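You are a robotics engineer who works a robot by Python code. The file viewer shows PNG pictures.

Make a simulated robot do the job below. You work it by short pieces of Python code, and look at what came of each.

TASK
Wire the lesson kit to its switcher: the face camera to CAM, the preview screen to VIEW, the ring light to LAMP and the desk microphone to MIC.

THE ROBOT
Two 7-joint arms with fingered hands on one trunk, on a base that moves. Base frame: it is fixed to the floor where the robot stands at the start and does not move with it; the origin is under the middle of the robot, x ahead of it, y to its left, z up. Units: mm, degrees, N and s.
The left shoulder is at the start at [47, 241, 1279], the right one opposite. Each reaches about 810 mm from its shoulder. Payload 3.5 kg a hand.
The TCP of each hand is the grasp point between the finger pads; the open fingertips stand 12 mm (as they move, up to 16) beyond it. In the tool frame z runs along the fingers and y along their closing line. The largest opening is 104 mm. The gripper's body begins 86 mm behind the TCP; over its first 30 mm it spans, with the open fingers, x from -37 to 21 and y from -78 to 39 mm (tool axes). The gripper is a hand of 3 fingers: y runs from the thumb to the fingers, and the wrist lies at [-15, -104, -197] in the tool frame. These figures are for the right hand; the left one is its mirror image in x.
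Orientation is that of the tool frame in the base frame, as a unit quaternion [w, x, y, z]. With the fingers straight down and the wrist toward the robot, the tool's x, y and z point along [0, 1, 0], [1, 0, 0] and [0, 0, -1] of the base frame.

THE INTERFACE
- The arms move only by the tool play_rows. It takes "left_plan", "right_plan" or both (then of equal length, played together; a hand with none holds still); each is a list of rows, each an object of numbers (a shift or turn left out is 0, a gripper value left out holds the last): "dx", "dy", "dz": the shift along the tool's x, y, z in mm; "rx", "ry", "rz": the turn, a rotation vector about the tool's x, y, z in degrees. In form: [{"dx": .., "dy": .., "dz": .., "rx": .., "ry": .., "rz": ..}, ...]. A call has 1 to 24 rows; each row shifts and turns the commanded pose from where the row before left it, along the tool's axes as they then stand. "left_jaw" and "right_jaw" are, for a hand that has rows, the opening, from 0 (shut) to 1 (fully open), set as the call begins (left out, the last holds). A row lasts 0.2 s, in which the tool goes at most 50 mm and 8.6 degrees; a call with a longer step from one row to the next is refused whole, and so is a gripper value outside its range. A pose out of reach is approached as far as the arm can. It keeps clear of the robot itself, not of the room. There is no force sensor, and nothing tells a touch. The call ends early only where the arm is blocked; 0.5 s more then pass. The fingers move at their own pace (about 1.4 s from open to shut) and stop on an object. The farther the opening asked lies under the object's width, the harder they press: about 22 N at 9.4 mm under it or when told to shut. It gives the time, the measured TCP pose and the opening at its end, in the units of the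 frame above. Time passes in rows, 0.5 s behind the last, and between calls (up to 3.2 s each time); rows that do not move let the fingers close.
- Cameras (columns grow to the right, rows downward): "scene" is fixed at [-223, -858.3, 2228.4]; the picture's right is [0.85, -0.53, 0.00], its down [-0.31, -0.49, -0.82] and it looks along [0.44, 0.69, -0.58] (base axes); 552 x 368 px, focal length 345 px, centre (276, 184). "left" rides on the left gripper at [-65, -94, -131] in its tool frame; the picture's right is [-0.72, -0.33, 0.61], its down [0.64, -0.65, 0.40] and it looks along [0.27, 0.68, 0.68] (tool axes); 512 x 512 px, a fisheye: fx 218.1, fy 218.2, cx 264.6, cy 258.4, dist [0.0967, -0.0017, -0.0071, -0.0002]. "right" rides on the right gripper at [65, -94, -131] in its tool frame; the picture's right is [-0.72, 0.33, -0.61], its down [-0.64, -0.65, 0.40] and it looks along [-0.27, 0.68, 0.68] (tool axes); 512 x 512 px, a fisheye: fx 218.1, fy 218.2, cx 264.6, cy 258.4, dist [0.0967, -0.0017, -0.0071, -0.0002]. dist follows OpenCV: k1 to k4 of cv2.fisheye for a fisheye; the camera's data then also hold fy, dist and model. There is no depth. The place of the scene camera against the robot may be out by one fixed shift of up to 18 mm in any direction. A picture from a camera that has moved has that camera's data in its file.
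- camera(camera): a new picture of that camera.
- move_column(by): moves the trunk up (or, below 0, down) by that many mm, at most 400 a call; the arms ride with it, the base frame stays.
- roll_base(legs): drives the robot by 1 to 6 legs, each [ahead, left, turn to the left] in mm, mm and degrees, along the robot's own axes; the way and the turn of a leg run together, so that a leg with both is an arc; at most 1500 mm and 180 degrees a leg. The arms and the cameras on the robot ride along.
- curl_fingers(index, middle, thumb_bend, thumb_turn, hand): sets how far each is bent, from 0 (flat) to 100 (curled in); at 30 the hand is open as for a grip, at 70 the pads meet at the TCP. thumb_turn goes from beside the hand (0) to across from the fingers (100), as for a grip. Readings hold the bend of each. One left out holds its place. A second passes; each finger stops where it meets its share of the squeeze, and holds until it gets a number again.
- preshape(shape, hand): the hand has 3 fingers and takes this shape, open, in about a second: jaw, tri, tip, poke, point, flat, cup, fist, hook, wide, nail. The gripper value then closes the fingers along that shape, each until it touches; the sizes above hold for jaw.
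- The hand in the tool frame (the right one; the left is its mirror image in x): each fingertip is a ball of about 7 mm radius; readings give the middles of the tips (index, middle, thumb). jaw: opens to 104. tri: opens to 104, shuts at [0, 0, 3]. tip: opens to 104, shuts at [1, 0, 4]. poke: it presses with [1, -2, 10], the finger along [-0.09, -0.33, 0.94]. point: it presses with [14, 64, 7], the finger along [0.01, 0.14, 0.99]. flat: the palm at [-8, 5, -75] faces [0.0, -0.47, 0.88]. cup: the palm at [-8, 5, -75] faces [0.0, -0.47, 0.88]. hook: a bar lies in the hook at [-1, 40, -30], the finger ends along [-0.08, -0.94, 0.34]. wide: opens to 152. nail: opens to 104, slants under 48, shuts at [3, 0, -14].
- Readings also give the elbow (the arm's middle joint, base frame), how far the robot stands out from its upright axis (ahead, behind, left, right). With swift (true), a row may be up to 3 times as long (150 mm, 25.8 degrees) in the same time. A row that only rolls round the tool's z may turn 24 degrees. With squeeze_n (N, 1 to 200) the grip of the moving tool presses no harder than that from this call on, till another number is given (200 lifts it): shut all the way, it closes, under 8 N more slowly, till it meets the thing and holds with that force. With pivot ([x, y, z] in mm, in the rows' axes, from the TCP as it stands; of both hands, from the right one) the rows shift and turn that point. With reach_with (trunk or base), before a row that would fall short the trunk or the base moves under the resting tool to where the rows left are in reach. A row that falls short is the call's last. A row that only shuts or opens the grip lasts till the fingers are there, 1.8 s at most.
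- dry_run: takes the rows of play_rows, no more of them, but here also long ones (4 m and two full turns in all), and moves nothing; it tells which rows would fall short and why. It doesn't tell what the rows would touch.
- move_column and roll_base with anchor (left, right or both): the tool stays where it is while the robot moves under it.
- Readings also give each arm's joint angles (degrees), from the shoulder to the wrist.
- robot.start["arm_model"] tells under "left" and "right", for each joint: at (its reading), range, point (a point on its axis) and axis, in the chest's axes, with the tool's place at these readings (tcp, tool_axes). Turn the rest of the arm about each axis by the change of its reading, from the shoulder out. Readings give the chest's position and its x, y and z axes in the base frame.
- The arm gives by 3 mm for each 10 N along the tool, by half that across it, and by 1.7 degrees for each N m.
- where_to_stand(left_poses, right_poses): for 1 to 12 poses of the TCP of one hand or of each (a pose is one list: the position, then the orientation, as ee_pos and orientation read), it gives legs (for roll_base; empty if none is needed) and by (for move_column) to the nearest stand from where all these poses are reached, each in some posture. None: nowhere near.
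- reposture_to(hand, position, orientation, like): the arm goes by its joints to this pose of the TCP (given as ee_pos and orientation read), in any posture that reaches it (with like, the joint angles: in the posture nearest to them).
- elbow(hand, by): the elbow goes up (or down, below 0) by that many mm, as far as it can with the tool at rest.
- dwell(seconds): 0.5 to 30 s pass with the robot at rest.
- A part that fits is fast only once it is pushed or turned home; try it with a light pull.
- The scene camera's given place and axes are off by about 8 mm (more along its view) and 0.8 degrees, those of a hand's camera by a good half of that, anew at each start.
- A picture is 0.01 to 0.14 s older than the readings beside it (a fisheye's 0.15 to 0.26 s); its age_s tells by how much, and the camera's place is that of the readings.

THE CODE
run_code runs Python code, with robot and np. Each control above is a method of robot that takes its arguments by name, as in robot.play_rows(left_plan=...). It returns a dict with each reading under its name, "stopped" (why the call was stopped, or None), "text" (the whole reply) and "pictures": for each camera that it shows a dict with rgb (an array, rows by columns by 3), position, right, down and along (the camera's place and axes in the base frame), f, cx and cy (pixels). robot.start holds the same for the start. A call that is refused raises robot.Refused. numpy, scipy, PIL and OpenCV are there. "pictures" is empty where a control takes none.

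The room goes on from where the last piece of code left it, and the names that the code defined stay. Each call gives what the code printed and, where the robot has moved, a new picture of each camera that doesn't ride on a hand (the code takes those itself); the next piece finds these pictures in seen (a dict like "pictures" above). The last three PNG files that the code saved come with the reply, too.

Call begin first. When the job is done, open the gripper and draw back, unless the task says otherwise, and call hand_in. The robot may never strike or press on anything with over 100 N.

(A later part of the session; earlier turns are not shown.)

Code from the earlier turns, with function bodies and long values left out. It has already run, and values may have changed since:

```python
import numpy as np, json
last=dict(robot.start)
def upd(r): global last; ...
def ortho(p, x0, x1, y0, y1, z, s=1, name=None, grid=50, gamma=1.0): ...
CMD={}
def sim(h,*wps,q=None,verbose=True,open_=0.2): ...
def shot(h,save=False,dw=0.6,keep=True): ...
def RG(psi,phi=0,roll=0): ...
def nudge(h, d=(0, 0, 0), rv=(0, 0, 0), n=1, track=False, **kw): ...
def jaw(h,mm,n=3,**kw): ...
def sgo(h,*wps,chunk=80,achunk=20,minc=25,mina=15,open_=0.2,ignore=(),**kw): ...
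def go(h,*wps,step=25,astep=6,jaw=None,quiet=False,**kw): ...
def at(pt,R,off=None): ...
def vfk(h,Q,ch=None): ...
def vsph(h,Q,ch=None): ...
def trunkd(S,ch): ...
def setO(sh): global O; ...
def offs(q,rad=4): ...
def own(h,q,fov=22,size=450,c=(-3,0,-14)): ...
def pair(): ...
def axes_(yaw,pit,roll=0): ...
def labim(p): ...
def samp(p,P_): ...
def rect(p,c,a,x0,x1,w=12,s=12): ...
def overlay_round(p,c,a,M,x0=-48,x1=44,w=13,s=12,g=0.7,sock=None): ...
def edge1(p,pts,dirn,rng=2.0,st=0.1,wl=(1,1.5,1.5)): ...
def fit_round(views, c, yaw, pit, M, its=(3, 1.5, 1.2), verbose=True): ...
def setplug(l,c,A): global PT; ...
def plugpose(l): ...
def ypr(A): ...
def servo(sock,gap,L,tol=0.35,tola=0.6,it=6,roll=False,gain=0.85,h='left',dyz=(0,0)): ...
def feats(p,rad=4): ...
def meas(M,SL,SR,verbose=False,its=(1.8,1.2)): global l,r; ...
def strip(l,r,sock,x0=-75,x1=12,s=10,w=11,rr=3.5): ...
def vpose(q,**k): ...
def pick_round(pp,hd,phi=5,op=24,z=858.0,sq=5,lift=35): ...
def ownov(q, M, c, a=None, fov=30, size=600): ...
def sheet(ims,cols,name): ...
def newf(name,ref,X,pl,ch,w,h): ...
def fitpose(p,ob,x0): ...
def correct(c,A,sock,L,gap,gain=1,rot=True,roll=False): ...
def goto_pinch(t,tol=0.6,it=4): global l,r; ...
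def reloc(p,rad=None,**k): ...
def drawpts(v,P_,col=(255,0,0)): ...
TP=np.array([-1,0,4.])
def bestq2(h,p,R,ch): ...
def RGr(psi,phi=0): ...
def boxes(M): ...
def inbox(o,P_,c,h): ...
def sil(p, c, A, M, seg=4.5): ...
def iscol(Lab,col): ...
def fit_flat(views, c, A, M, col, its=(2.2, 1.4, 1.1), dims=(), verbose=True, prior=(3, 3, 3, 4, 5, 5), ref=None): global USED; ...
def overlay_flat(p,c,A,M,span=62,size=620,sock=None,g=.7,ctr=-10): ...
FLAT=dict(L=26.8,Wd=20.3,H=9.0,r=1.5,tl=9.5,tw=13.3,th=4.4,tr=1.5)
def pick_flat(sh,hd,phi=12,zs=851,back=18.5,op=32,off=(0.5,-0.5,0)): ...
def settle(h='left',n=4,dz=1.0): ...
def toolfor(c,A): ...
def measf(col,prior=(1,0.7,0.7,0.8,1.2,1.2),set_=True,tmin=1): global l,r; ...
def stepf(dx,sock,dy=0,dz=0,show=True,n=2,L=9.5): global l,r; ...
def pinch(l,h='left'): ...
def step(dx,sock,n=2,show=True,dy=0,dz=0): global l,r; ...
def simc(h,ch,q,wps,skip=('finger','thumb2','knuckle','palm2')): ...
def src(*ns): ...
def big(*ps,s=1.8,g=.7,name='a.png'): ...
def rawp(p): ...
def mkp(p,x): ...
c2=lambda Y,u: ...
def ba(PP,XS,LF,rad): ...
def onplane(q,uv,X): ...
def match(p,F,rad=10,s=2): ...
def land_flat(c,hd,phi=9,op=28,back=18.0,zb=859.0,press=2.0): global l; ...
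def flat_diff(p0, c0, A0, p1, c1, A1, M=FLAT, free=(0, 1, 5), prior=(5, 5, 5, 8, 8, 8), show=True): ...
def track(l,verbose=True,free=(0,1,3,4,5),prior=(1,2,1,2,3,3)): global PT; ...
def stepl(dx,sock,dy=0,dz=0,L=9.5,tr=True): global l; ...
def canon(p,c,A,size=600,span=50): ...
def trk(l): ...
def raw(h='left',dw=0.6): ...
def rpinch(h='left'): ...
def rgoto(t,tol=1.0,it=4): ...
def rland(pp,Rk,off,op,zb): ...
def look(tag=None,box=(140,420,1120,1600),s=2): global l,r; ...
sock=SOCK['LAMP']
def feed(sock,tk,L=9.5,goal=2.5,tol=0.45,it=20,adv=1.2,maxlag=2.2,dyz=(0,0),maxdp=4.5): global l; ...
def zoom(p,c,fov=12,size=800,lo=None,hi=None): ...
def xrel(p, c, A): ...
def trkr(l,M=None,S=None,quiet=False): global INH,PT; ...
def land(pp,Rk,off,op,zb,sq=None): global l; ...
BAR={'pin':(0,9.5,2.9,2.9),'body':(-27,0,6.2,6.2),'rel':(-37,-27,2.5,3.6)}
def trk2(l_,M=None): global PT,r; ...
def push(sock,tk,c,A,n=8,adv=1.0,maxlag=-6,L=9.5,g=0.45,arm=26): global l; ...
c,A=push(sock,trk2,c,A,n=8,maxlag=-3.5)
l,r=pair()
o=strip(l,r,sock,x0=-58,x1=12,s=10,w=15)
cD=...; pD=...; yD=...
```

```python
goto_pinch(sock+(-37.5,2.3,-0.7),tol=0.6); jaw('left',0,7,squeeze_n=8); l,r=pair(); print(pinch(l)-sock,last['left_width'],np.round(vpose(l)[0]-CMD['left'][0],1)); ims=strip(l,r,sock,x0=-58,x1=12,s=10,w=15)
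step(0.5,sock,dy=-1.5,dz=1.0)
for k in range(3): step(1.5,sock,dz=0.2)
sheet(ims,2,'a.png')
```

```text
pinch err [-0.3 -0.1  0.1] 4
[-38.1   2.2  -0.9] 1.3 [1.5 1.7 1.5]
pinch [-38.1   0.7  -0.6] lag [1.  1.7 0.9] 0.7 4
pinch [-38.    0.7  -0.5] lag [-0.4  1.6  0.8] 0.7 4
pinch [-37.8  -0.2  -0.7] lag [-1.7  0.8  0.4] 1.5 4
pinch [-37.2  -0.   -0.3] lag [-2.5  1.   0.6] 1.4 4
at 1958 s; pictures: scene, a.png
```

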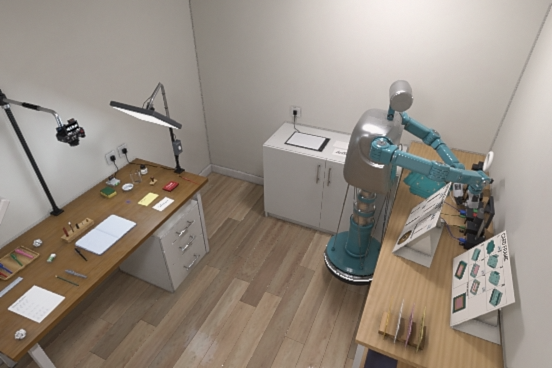

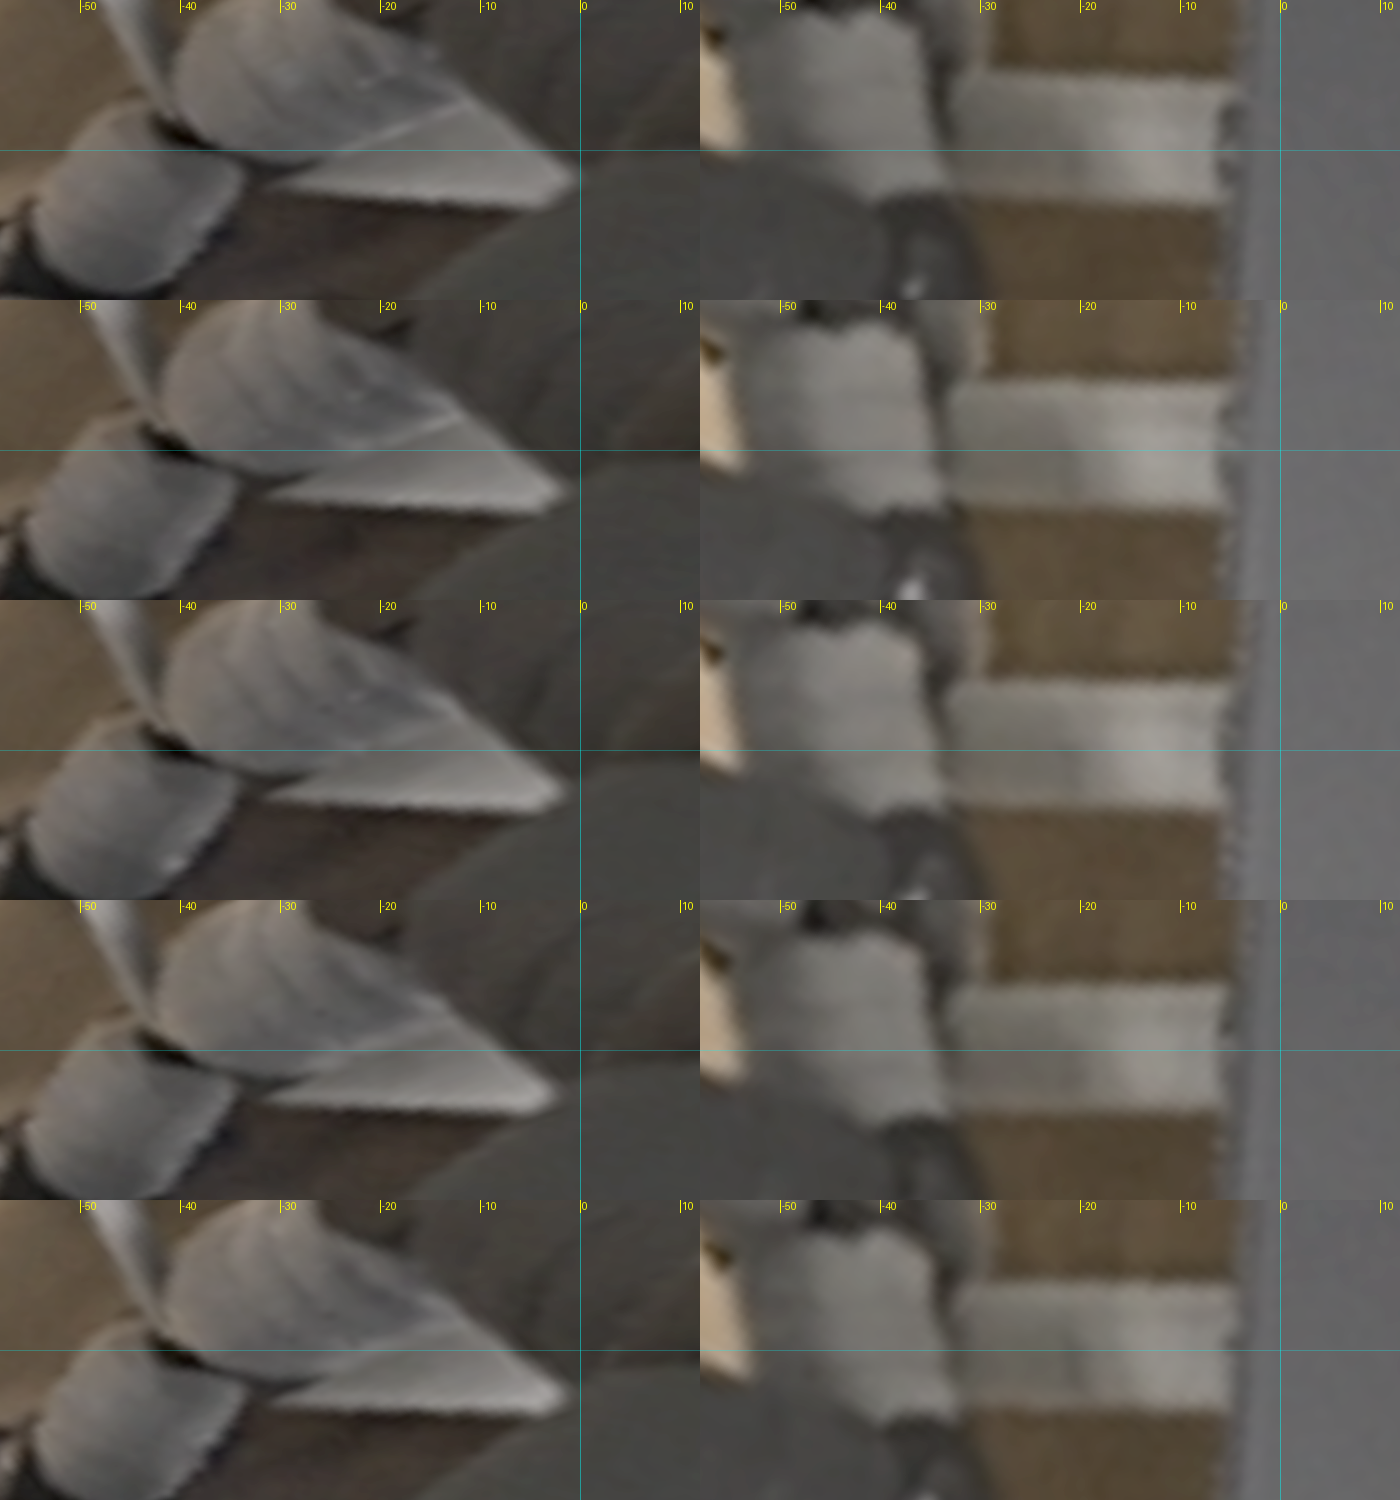

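```python
ims=[]
for k in range(8):
    lg=step(1.3,sock,dz=0.15,show=(k%2==1))
    if lg<-5.5: break
ims+=strip(l,r,sock,x0=-58,x1=12,s=10,w=15); sheet(ims,2,'a.png')
```

```text
pinch [-36.7  -0.6  -0.7] lag [-3.4  0.4 -0. ] 1.4 4
pinch [-34.8   0.5   0.6] lag [-2.7  1.5  1.1] 1.4 5
pinch [-34.3  -0.    0.2] lag [-3.5  1.   0.6] 1.4 4
pinch [-33.   -0.    0.4] lag [-3.6  1.   0.7] 1.4 5
pinch [-32.7  -0.6  -0.1] lag [-4.6  0.4 -0.1] 1.7 4
pinch [-32.6  -0.8   0.1] lag [-5.8  0.2  0. ] 1.7 4
at 1965 s; pictures: scene, a.png
```

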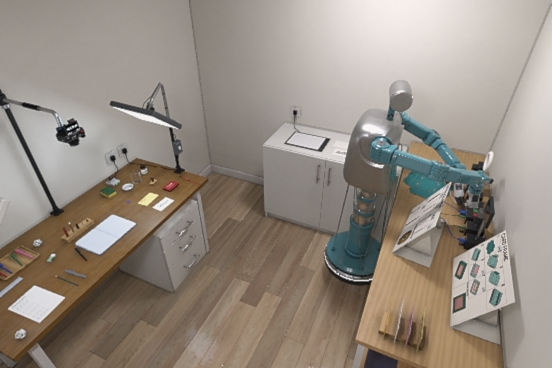

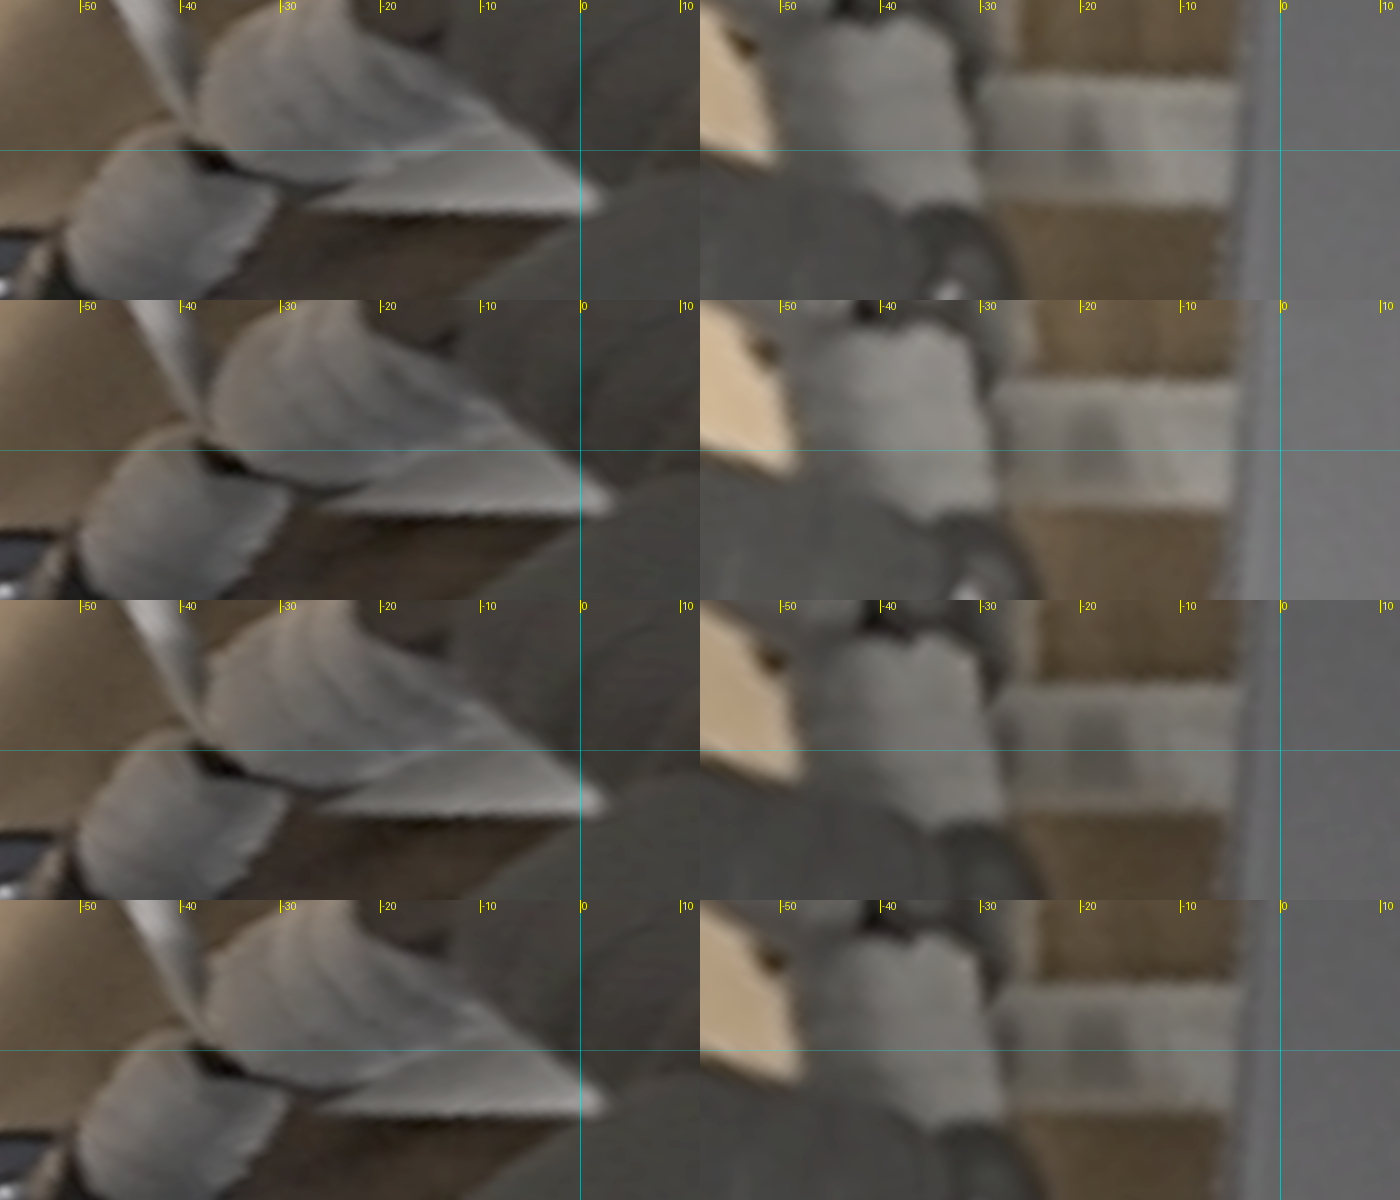

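```python
step(1.3,sock,dy=0.5,dz=0.3,show=False)
for d in (-4,-4,-1.5,-1.0): step(d,sock,show=False,dy=-0.15,dz=-0.3)
step(2.0,sock,show=False)
jaw('left',22,5); go('left',(CMD['left'][0]+(4,0,22),CMD['left'][1]),step=5,quiet=True)
sgo('left',at((345,1085,930),RG(0,14)),minc=15,chunk=30,achunk=8,ignore=('table','boxes')); l1,r1=pair()
sgo('left',at((345,1050,945),RG(0,9)),minc=15,chunk=30,achunk=8,ignore=('table','boxes')); l,r=pair(); print(l['nf'])
sheet(strip(l1,l,sock,x0=-58,x1=22,s=10,w=15)+strip(r1,r,sock,x0=-58,x1=22,s=10,w=15),2,'a.png'); big(l,r,name='b.png')
```

```text
pinch [-32.4  -1.   -0.3] lag [-6.9 -0.5 -0.7] 1.8 4
pinch [-32.8  -0.5   0.1] lag [-3.2  0.1  0. ] 1.5 4
pinch [-33.1  -0.2   0.4] lag [0.5 0.5 0.7] 1.1 5
pinch [-33.6   0.5   1.5] lag [1.4 1.5 2.1] 0.5 5
pinch [-34.3   0.4   1.6] lag [1.8 1.5 2.5] 0.2 5
pinch [-34.1   0.3   0.6] lag [0.  1.4 1.4] 0.3 5
left at [ 350.7 1087.1  918.5] err [-0.6  2.1  1.4] w 22.4 q [69, 23, -80, 74, 87, -47, -53] min clear (68, 'ring', 'roll')
left at [ 348.7 1051.7  932.3] err [-1.4  1.7  0.7] w 22.4 q [72, 16, -81, 66, 91, -51, -51] min clear (54, 'ring', 'wrist')
6
at 1981 s; pictures: scene, a.png, b.png
```

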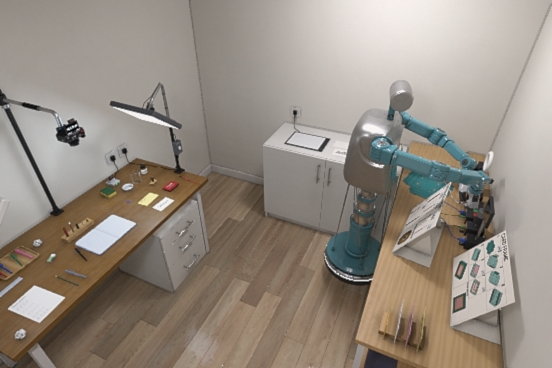

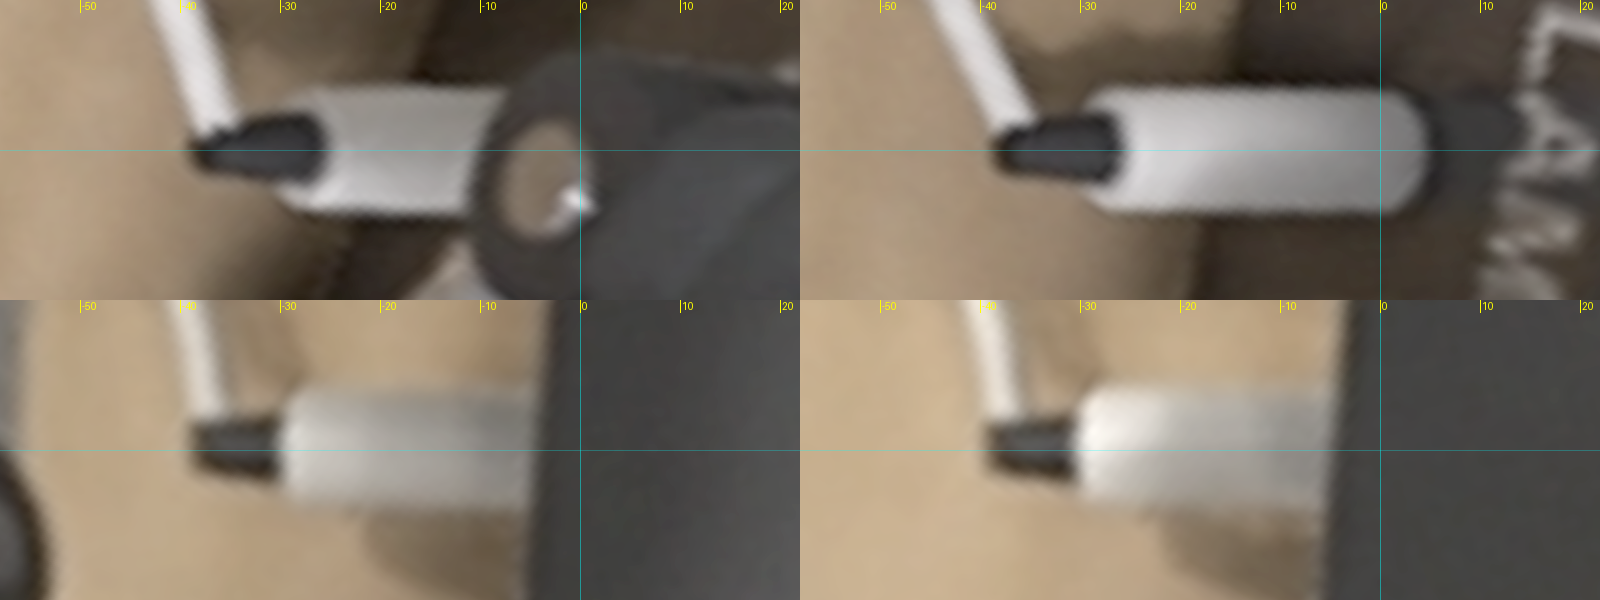

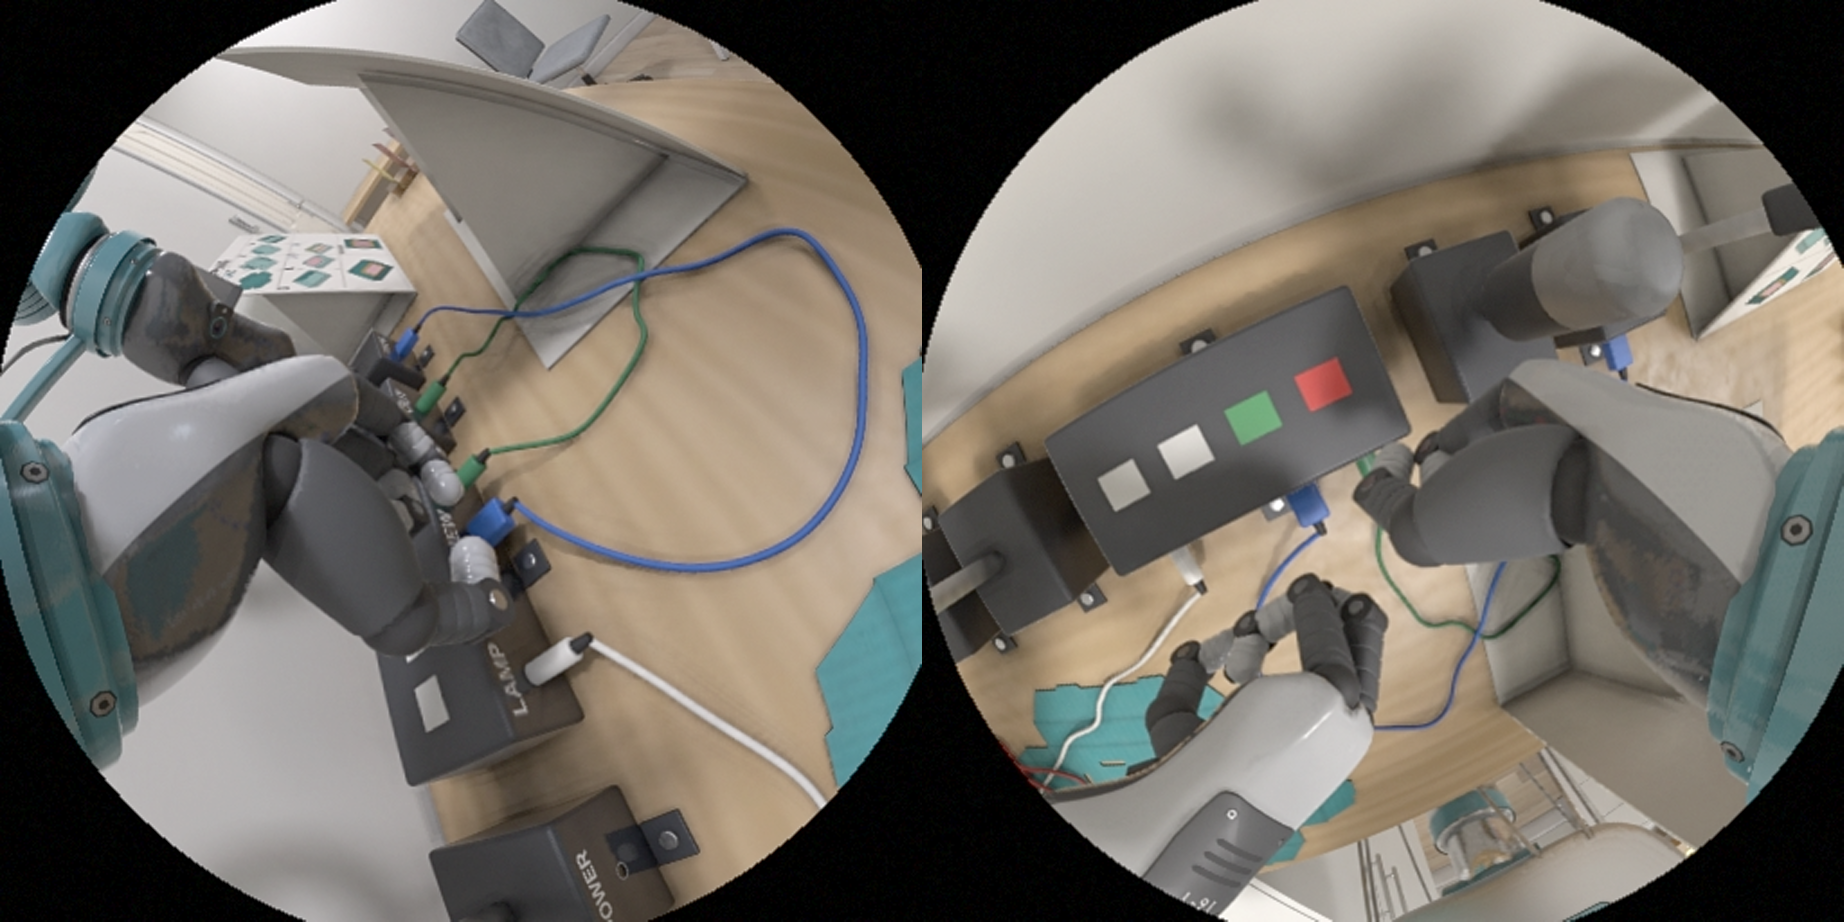

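```python
sgo('left',at((310,1110,960),RG(0,12)),at((270,1250,970),RG(20,10)),at((265,1390,960),RG(40,9)),minc=25,chunk=50)
upd(robot.preshape(shape='tip',hand='left')); jaw('left',29,4,squeeze_n=12)
a=raw(); ortho(a,150,420,1250,1600,860,s=4,grid=50,gamma=.7,name='a.png'); big(a,name='b.png')
```

```text
left at [ 268.8 1393.7  945.8] err [-0.2  0.4 -0.8] w 22.4 q [61, 75, -76, 106, 84, -36, -26] min clear (64, 'boxes', 'finger')
at 1991 s; pictures: scene, a.png, b.png
```

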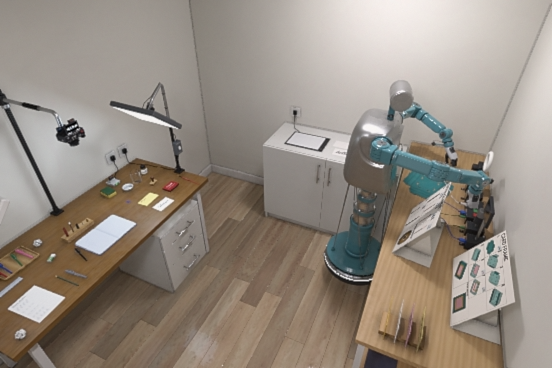

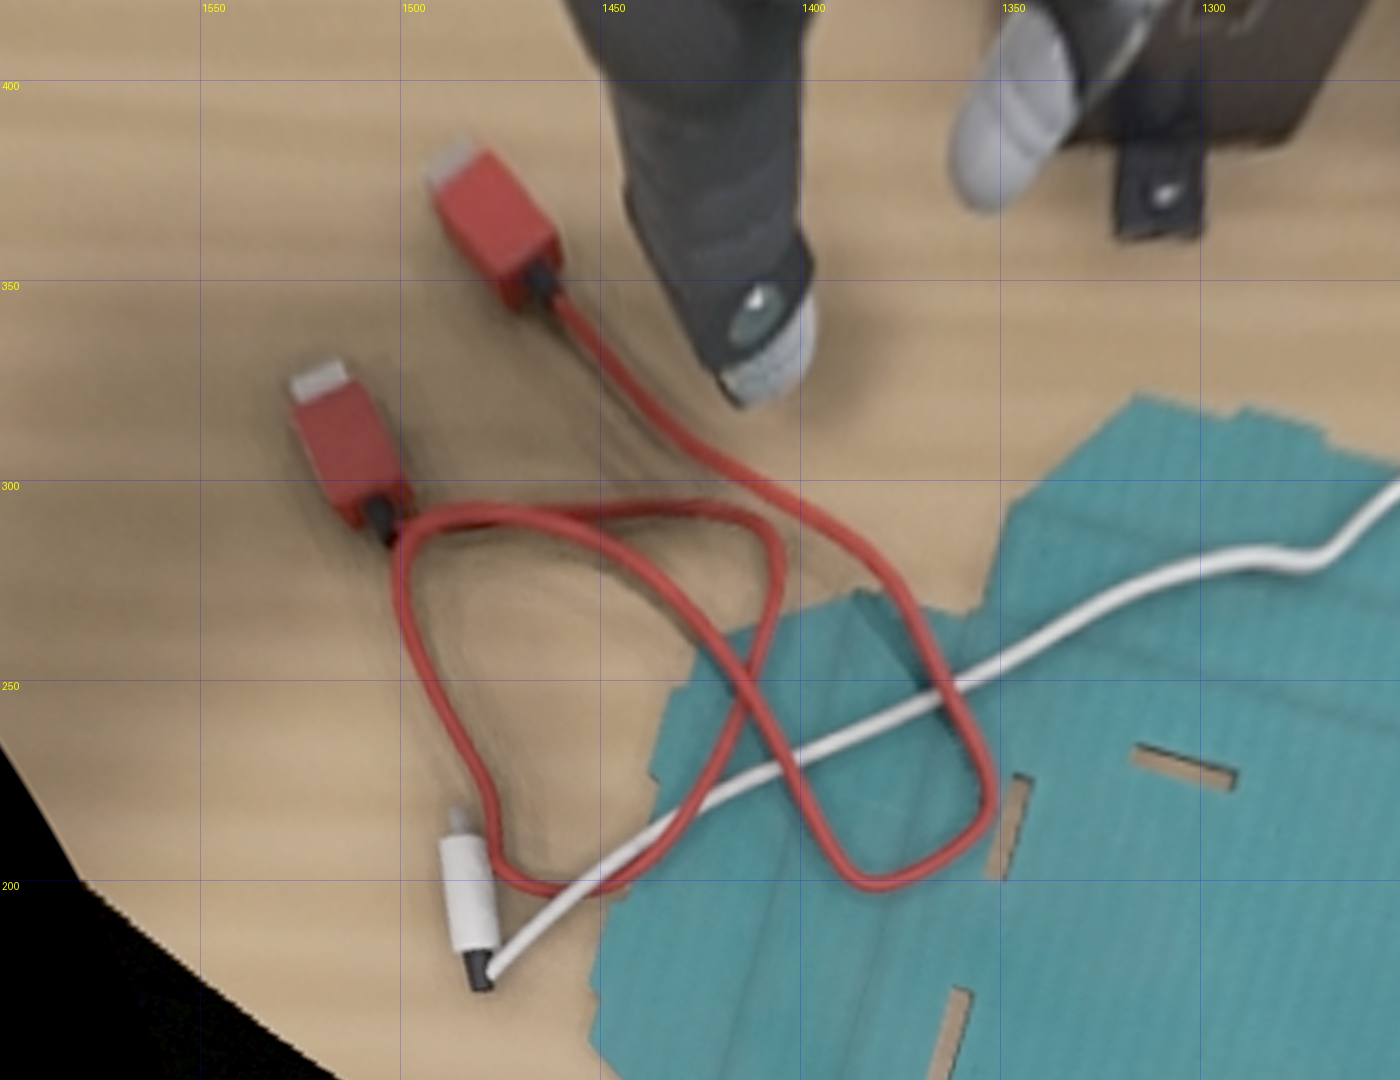

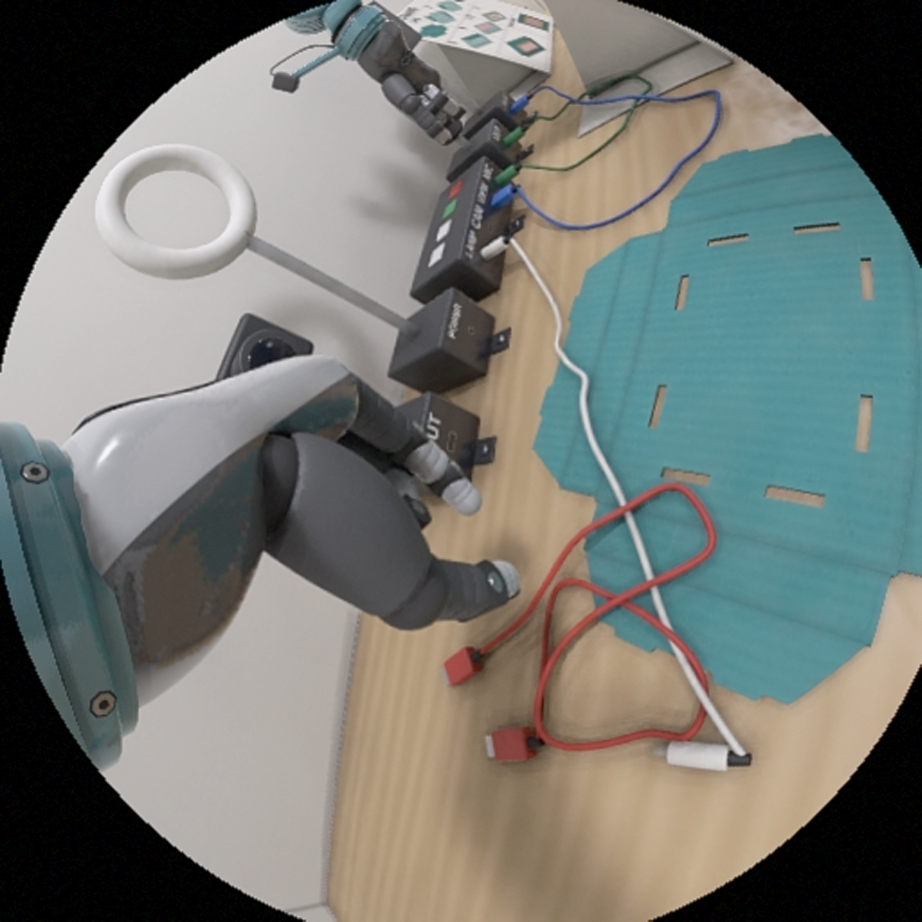

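```python
R44=RG(44,9)
sgo('left',at((385,1425,925),R44,TP),minc=25,chunk=50); a1=raw()
sgo('left',at((392,1452,900),R44,TP),minc=25,chunk=40); a2=raw()
cR,AR,_=fit_flat([(a1,1),(a2,1)],(376,1483,856.3),axes_(43,0),FLAT,'red',its=(4,2.5,1.4,1.1),prior=(4,4,0.5,2,2,6))
sheet([overlay_flat(v,cR,AR,FLAT) for v in (a1,a2)],2,'a.png')
sim('left',at((365,1473,860),R44,TP),at((340,1470,950),R44,TP),at((310,1500,1100),R44,TP),at((300,1580,1200),RG(60,9),TP),at((320,1700,1100),RG(75,9),TP),at((330,1740,950),RG(80,9),TP),at((330,1740,860),RG(80,9),TP))
```

```text
left at [ 386.6 1428.5  930.7] err [1.3 3.2 1.6] w 30.6 q [66, 56, -74, 70, 97, -42, -45] min clear (42, 'camhead', 'knuckle')
left at [ 392.3 1454.4  905.1] err [-0.   2.2  1. ] w 30.6 q [63, 52, -71, 59, 103, -44, -57] min clear (63, 'table', 'finger')
shoulder [378.89, 1485.03, 855.37] ypr [33.5, -5.9, -10.9] tip [386.77, 1490.26, 854.38] n 30 mad 0.11 sd [0.35, 0.17, 0.55, 1.12, 0.88, 0.45] {}
[ 365.3 1473.3  864.1] ok q [57, 54, -70, 59, 107, -40, -63] margin 57 clear (23, 'table', 'finger') arms (421, 'upper', 'upper')
[ 340.3 1470.3  954.1] ok q [64, 67, -72, 80, 100, -44, -47] margin 64 clear (53, 'table', 'finger') arms (425, 'upper', 'upper')
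[ 310.3 1500.3 1104.1] ok q [78, 77, -65, 88, 102, -64, -41] margin 51 clear (103, 'camhead', 'knuckle') arms (430, 'upper', 'upper')
[ 300.2 1580.3 1204.1] ok q [91, 77, -60, 78, 95, -79, -33] margin 36 clear (178, 'wall', 'wrist') arms (434, 'upper', 'upper')
[ 320.1 1700.3 1104.1] ok q [82, 72, -64, 51, 95, -65, -44] margin 49 clear (84, 'wall', 'wrist') arms (432, 'upper', 'upper')
[ 330.1 1740.4  954.1] FAIL q [65, 56, -47, 21, 96, -54, -65] margin 19 clear (59, 'wall', 'wrist') arms (423, 'upper', 'upper')
[ 330.1 1740.4  864.1] FAIL q [47, 49, -18, 27, 80, -51, -66] margin 25 clear (25, 'table', 'finger') arms (420, 'upper', 'upper')
at 1996 s; pictures: scene, a.png
```

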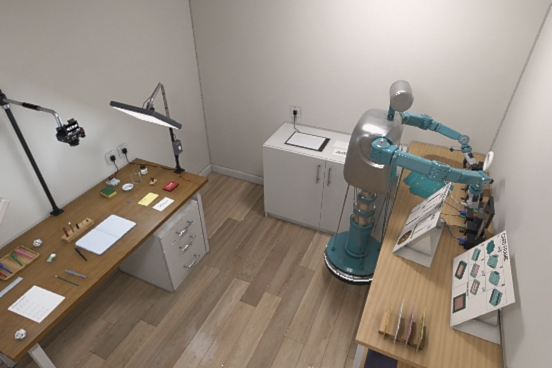

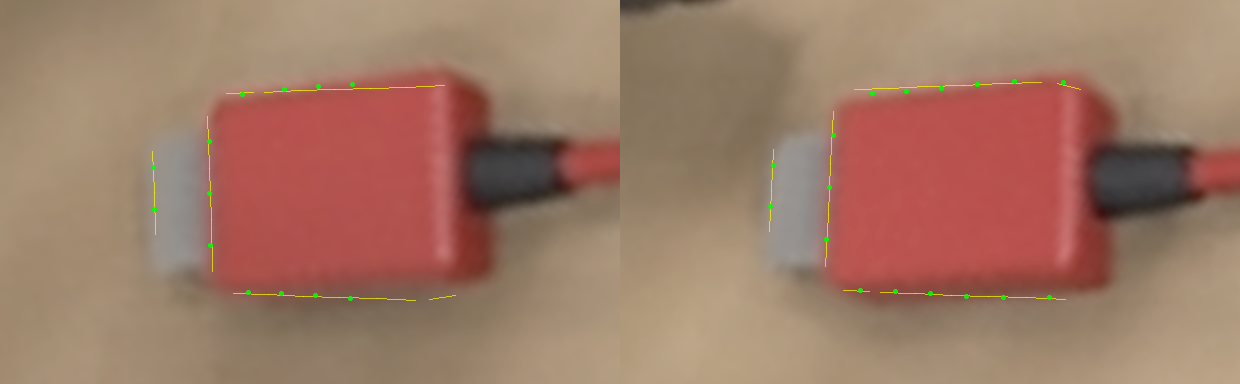

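```python
Rk=RG(38,9)
sim('left',at((300,1560,1200),RG(55,9),TP),at((295,1660,1100),RG(65,9),TP),at((290,1690,950),RG(70,9),TP),at((290,1690,860),RG(70,9),TP))
pp=np.array([378.3,1484.3,0])-axes_(38,0)[:,0]*15
rland(pp,Rk,TP,30,859); q0=raw()
nudge('left',(0,0,1.5),track=True); jaw('left',0,6,squeeze_n=13); print(last['left_width']); q1=raw()
for k in range(3): nudge('left',(0,0,7),n=2,track=True)
q2=raw(); print(last['left_width'])
sheet([own('left',p,fov=34,size=500,c=(-1,0,4)) for p in (q0,q1,q2)],3,'a.png')
```

```text
[ 300.2 1560.3 1204.1] ok q [92, 77, -62, 79, 98, -79, -35] margin 36 clear (73, 'camhead', 'knuckle') arms (422, 'upper', 'upper')
[ 295.2 1660.3 1104.1] ok q [81, 80, -67, 66, 103, -64, -47] margin 51 clear (106, 'wall', 'wrist') arms (434, 'upper', 'upper')
[ 290.1 1690.3  954.1] ok q [62, 75, -73, 53, 119, -44, -61] margin 45 clear (85, 'wall', 'wrist') arms (433, 'upper', 'upper')
[ 290.1 1690.3  864.1] ok q [53, 62, -69, 34, 131, -41, -79] margin 32 clear (23, 'table', 'finger') arms (427, 'upper', 'upper')
left at [ 366.6 1477.2  888.7] err [-0.2  1.9  0.6] w 30.6 q [59, 54, -68, 57, 109, -47, -71] min clear (98, 'boxes', 'knuckle')
z [863.8 862.7 862.1 859.  859.7 859.6] lag [0.8 1.2 2.1 0.5 2.7 4.1] xy err [ 1.7 -2.1]
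14.2
14.0
at 2009 s; pictures: scene, a.png
```

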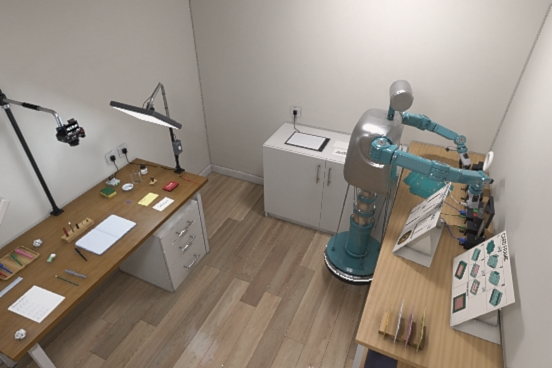

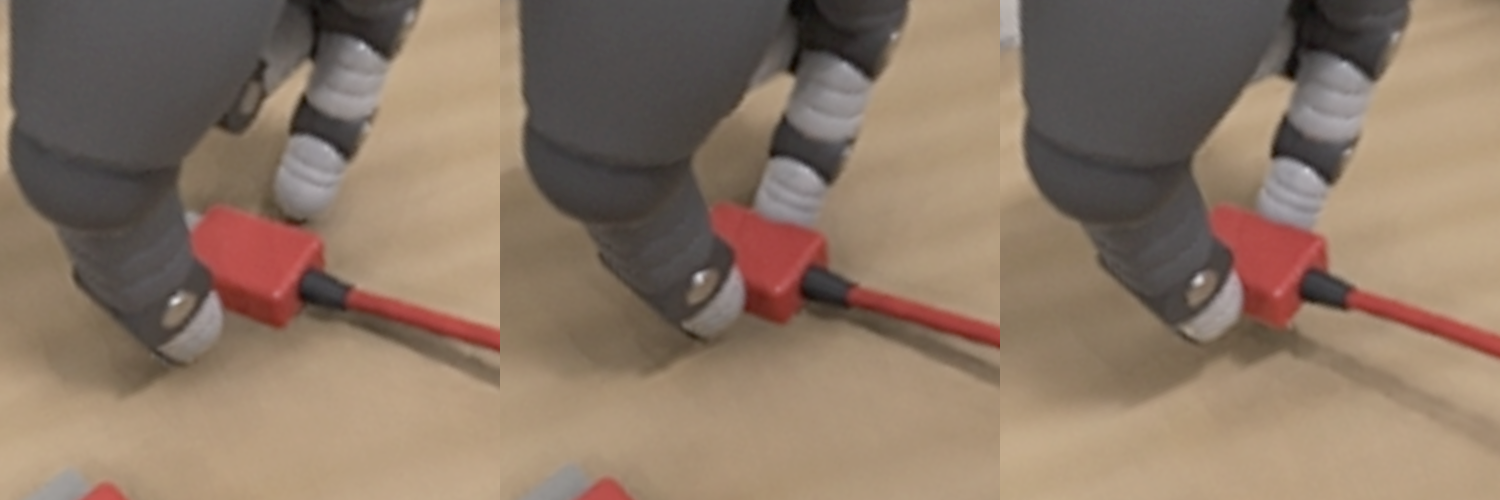

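```python
ims=[]
for w in (at((325,1450,970),Rk,TP),at((290,1450,1070),Rk,TP),at((285,1490,1160),RG(45,9),TP),at((295,1560,1200),RG(55,9),TP)):
    sgo('left',w,minc=25,chunk=60,ignore=('table',),step=12); a=raw(); ims.append(np.array(ortho(a,130,400,1300,1640,858,s=2.5,grid=50,gamma=.7)))
sheet(ims,2,'a.png'); big(a,name='b.png')
```

```text
left at [ 323.8 1452.4  975.7] err [-1.5  2.2  1.6] w 12.7 q [64, 70, -70, 86, 100, -48, -49] min clear (87, 'camhead', 'knuckle')
left at [ 288.4 1453.4 1072.5] err [-1.8  3.2 -1.6] w 12.7 q [70, 79, -64, 99, 101, -58, -40] min clear (98, 'camhead', 'finger')
left at [ 283.9 1493.7 1165.9] err [-1.3  3.4  1.8] w 12.7 q [79, 80, -56, 94, 101, -72, -35] min clear (154, 'camhead', 'finger')
left at [ 294.6 1562.  1204.6] err [-0.6  1.7  0.5] w 12.7 q [85, 77, -54, 80, 97, -80, -35] min clear (187, 'wall', 'wrist')
at 2022 s; pictures: scene, a.png, b.png
```

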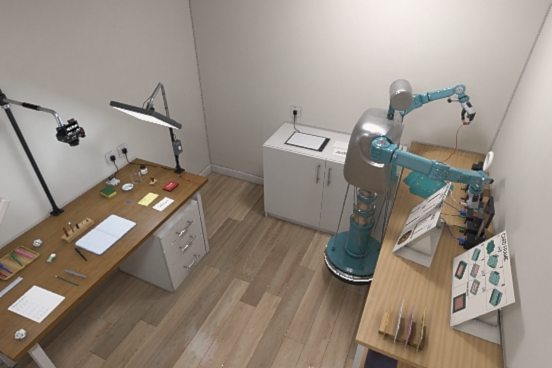

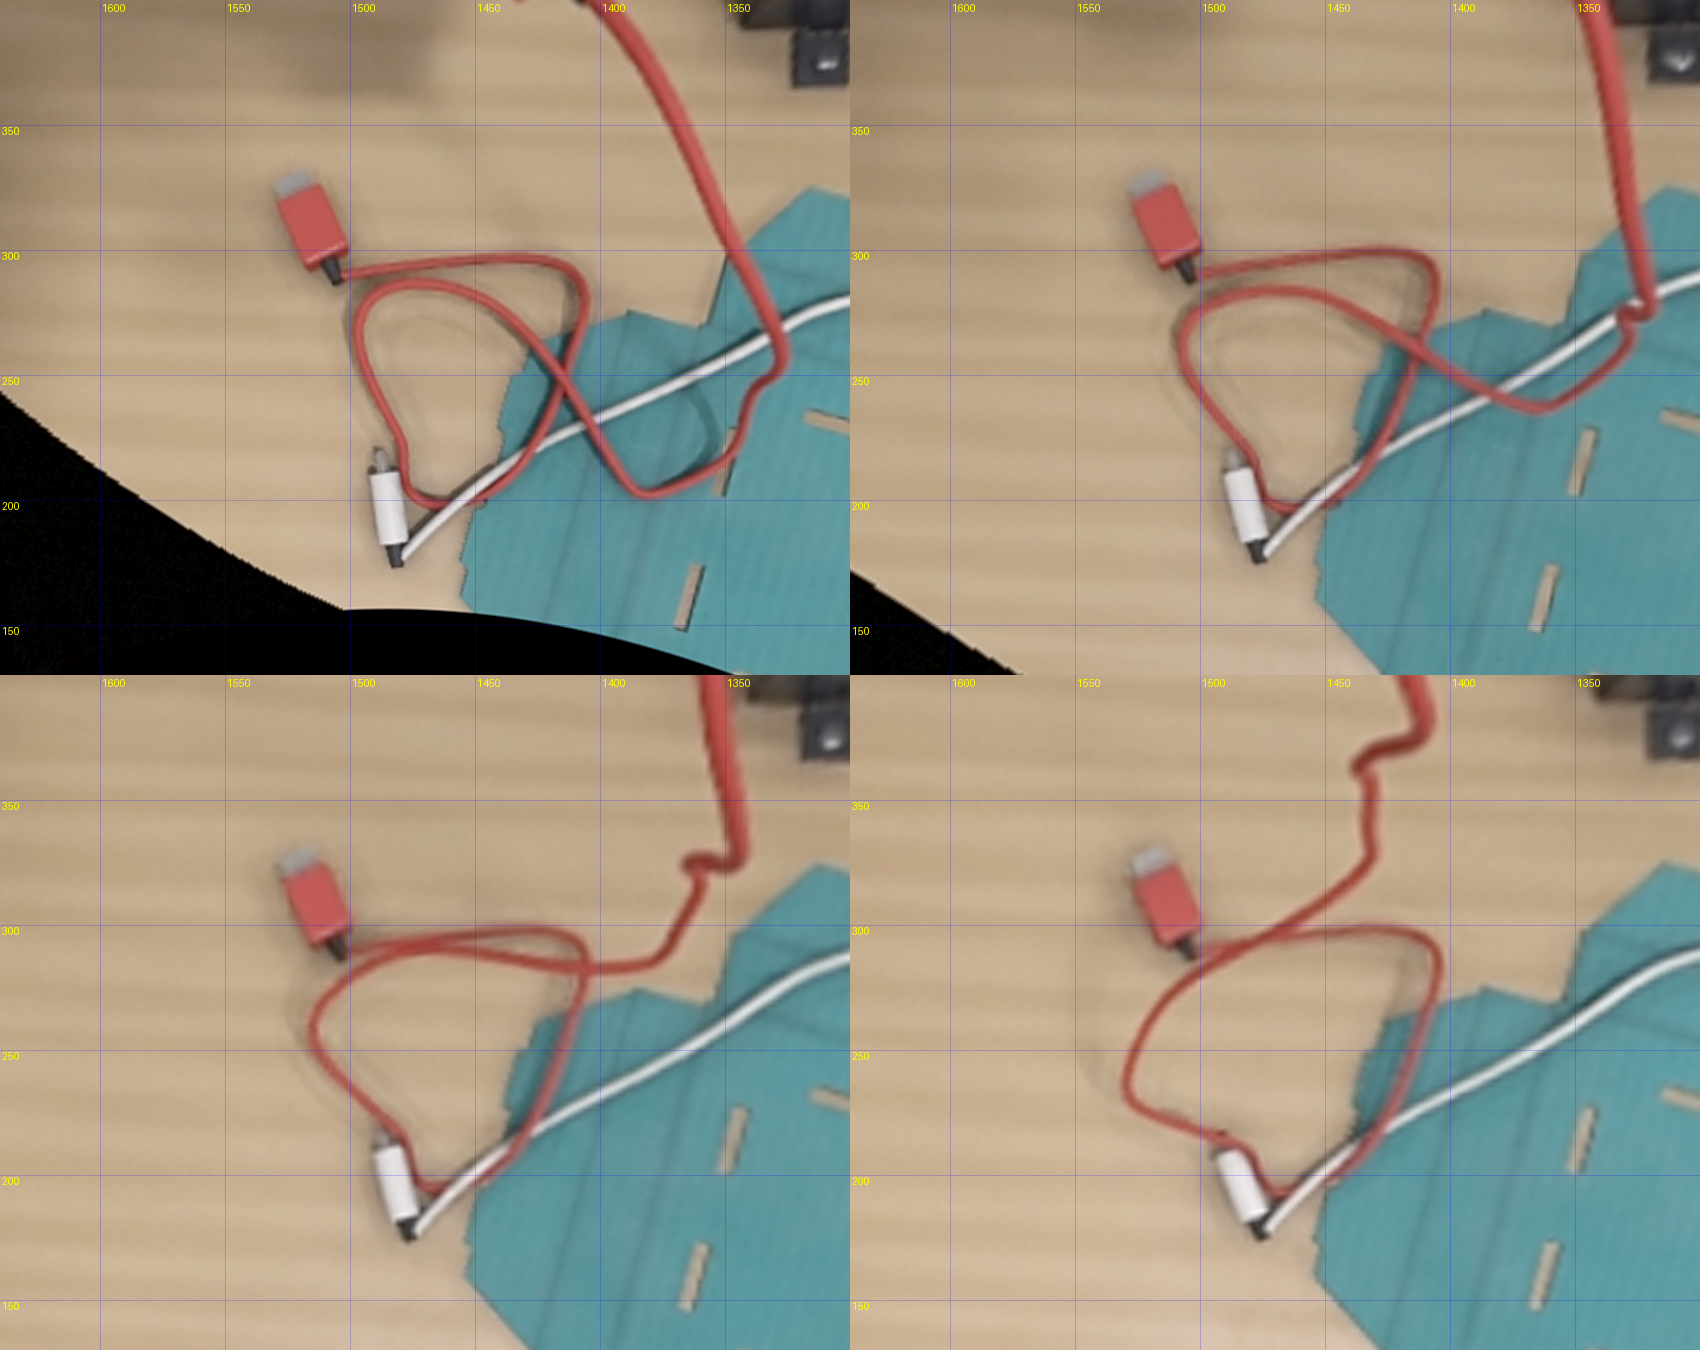

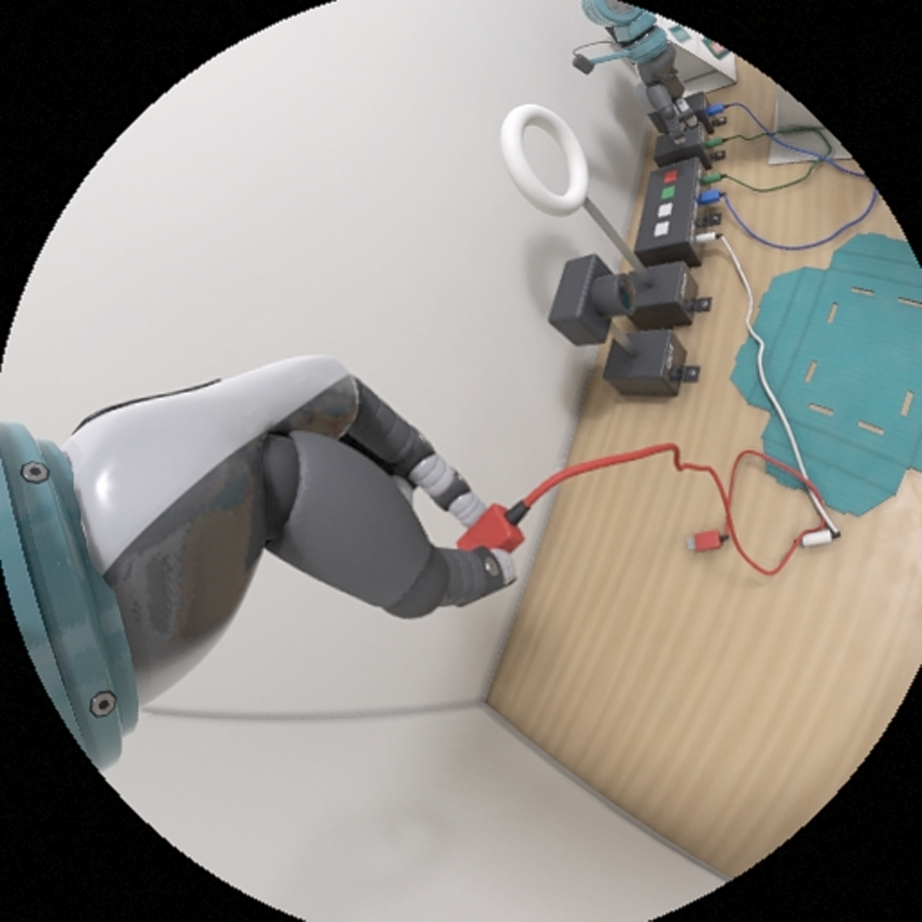

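```python
w=[at((300,1660,1140),RG(65,9),TP),at((295,1700,1040),RG(75,9),TP),at((240,1725,960),RG(100,9),TP),at((170,1725,900),RG(120,9),TP)]
sim('left',*w,at((150,1720,860),RG(120,9),TP))
ims=[]
for x in w:
    sgo('left',x,minc=25,chunk=50,ignore=('table',),step=10); a=raw(); ims.append(np.array(ortho(a,100,400,1400,1800,858,s=2.2,grid=50,gamma=.7)))
sheet(ims,2,'a.png'); big(a,name='b.png')
```

```text
[ 300.2 1660.3 1144.1] ok q [80, 77, -57, 62, 97, -72, -46] margin 43 clear (106, 'wall', 'wrist') arms (433, 'upper', 'upper')
[ 295.1 1700.3 1044.1] ok q [66, 77, -61, 58, 102, -55, -46] margin 56 clear (84, 'wall', 'wrist') arms (434, 'upper', 'upper')
[ 239.9 1725.4  964.1] ok q [53, 86, -71, 72, 87, -31, -4] margin 61 clear (90, 'wall', 'wrist') arms (435, 'upper', 'upper')
[ 169.8 1725.3  904.1] ok q [45, 92, -79, 85, 48, -27, 56] margin 55 clear (63, 'table', 'finger') arms (437, 'upper', 'upper')
[ 149.8 1720.3  864.1] ok q [42, 89, -83, 83, 35, -22, 72] margin 58 clear (23, 'table', 'finger') arms (437, 'upper', 'upper')
left at [ 299.1 1662.1 1143.9] err [-1.1  1.8 -0.2] w 12.7 q [78, 77, -55, 62, 97, -73, -46] min clear (104, 'wall', 'wrist')
left at [ 293.8 1703.3 1043.9] err [-1.3  2.9 -0.2] w 12.7 q [64, 77, -57, 57, 102, -56, -46] min clear (81, 'wall', 'wrist')
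left at [ 237.6 1727.9  962.3] err [-2.3  2.6 -1.8] w 12.7 q [49, 86, -66, 72, 88, -31, -4] min clear (88, 'wall', 'wrist')
left at [ 170.3 1727.5  904.8] err [0.5 2.2 0.7] w 12.6 q [40, 92, -74, 84, 49, -26, 56] min clear (85, 'wall', 'finger')
at 2040 s; pictures: scene, a.png, b.png
```

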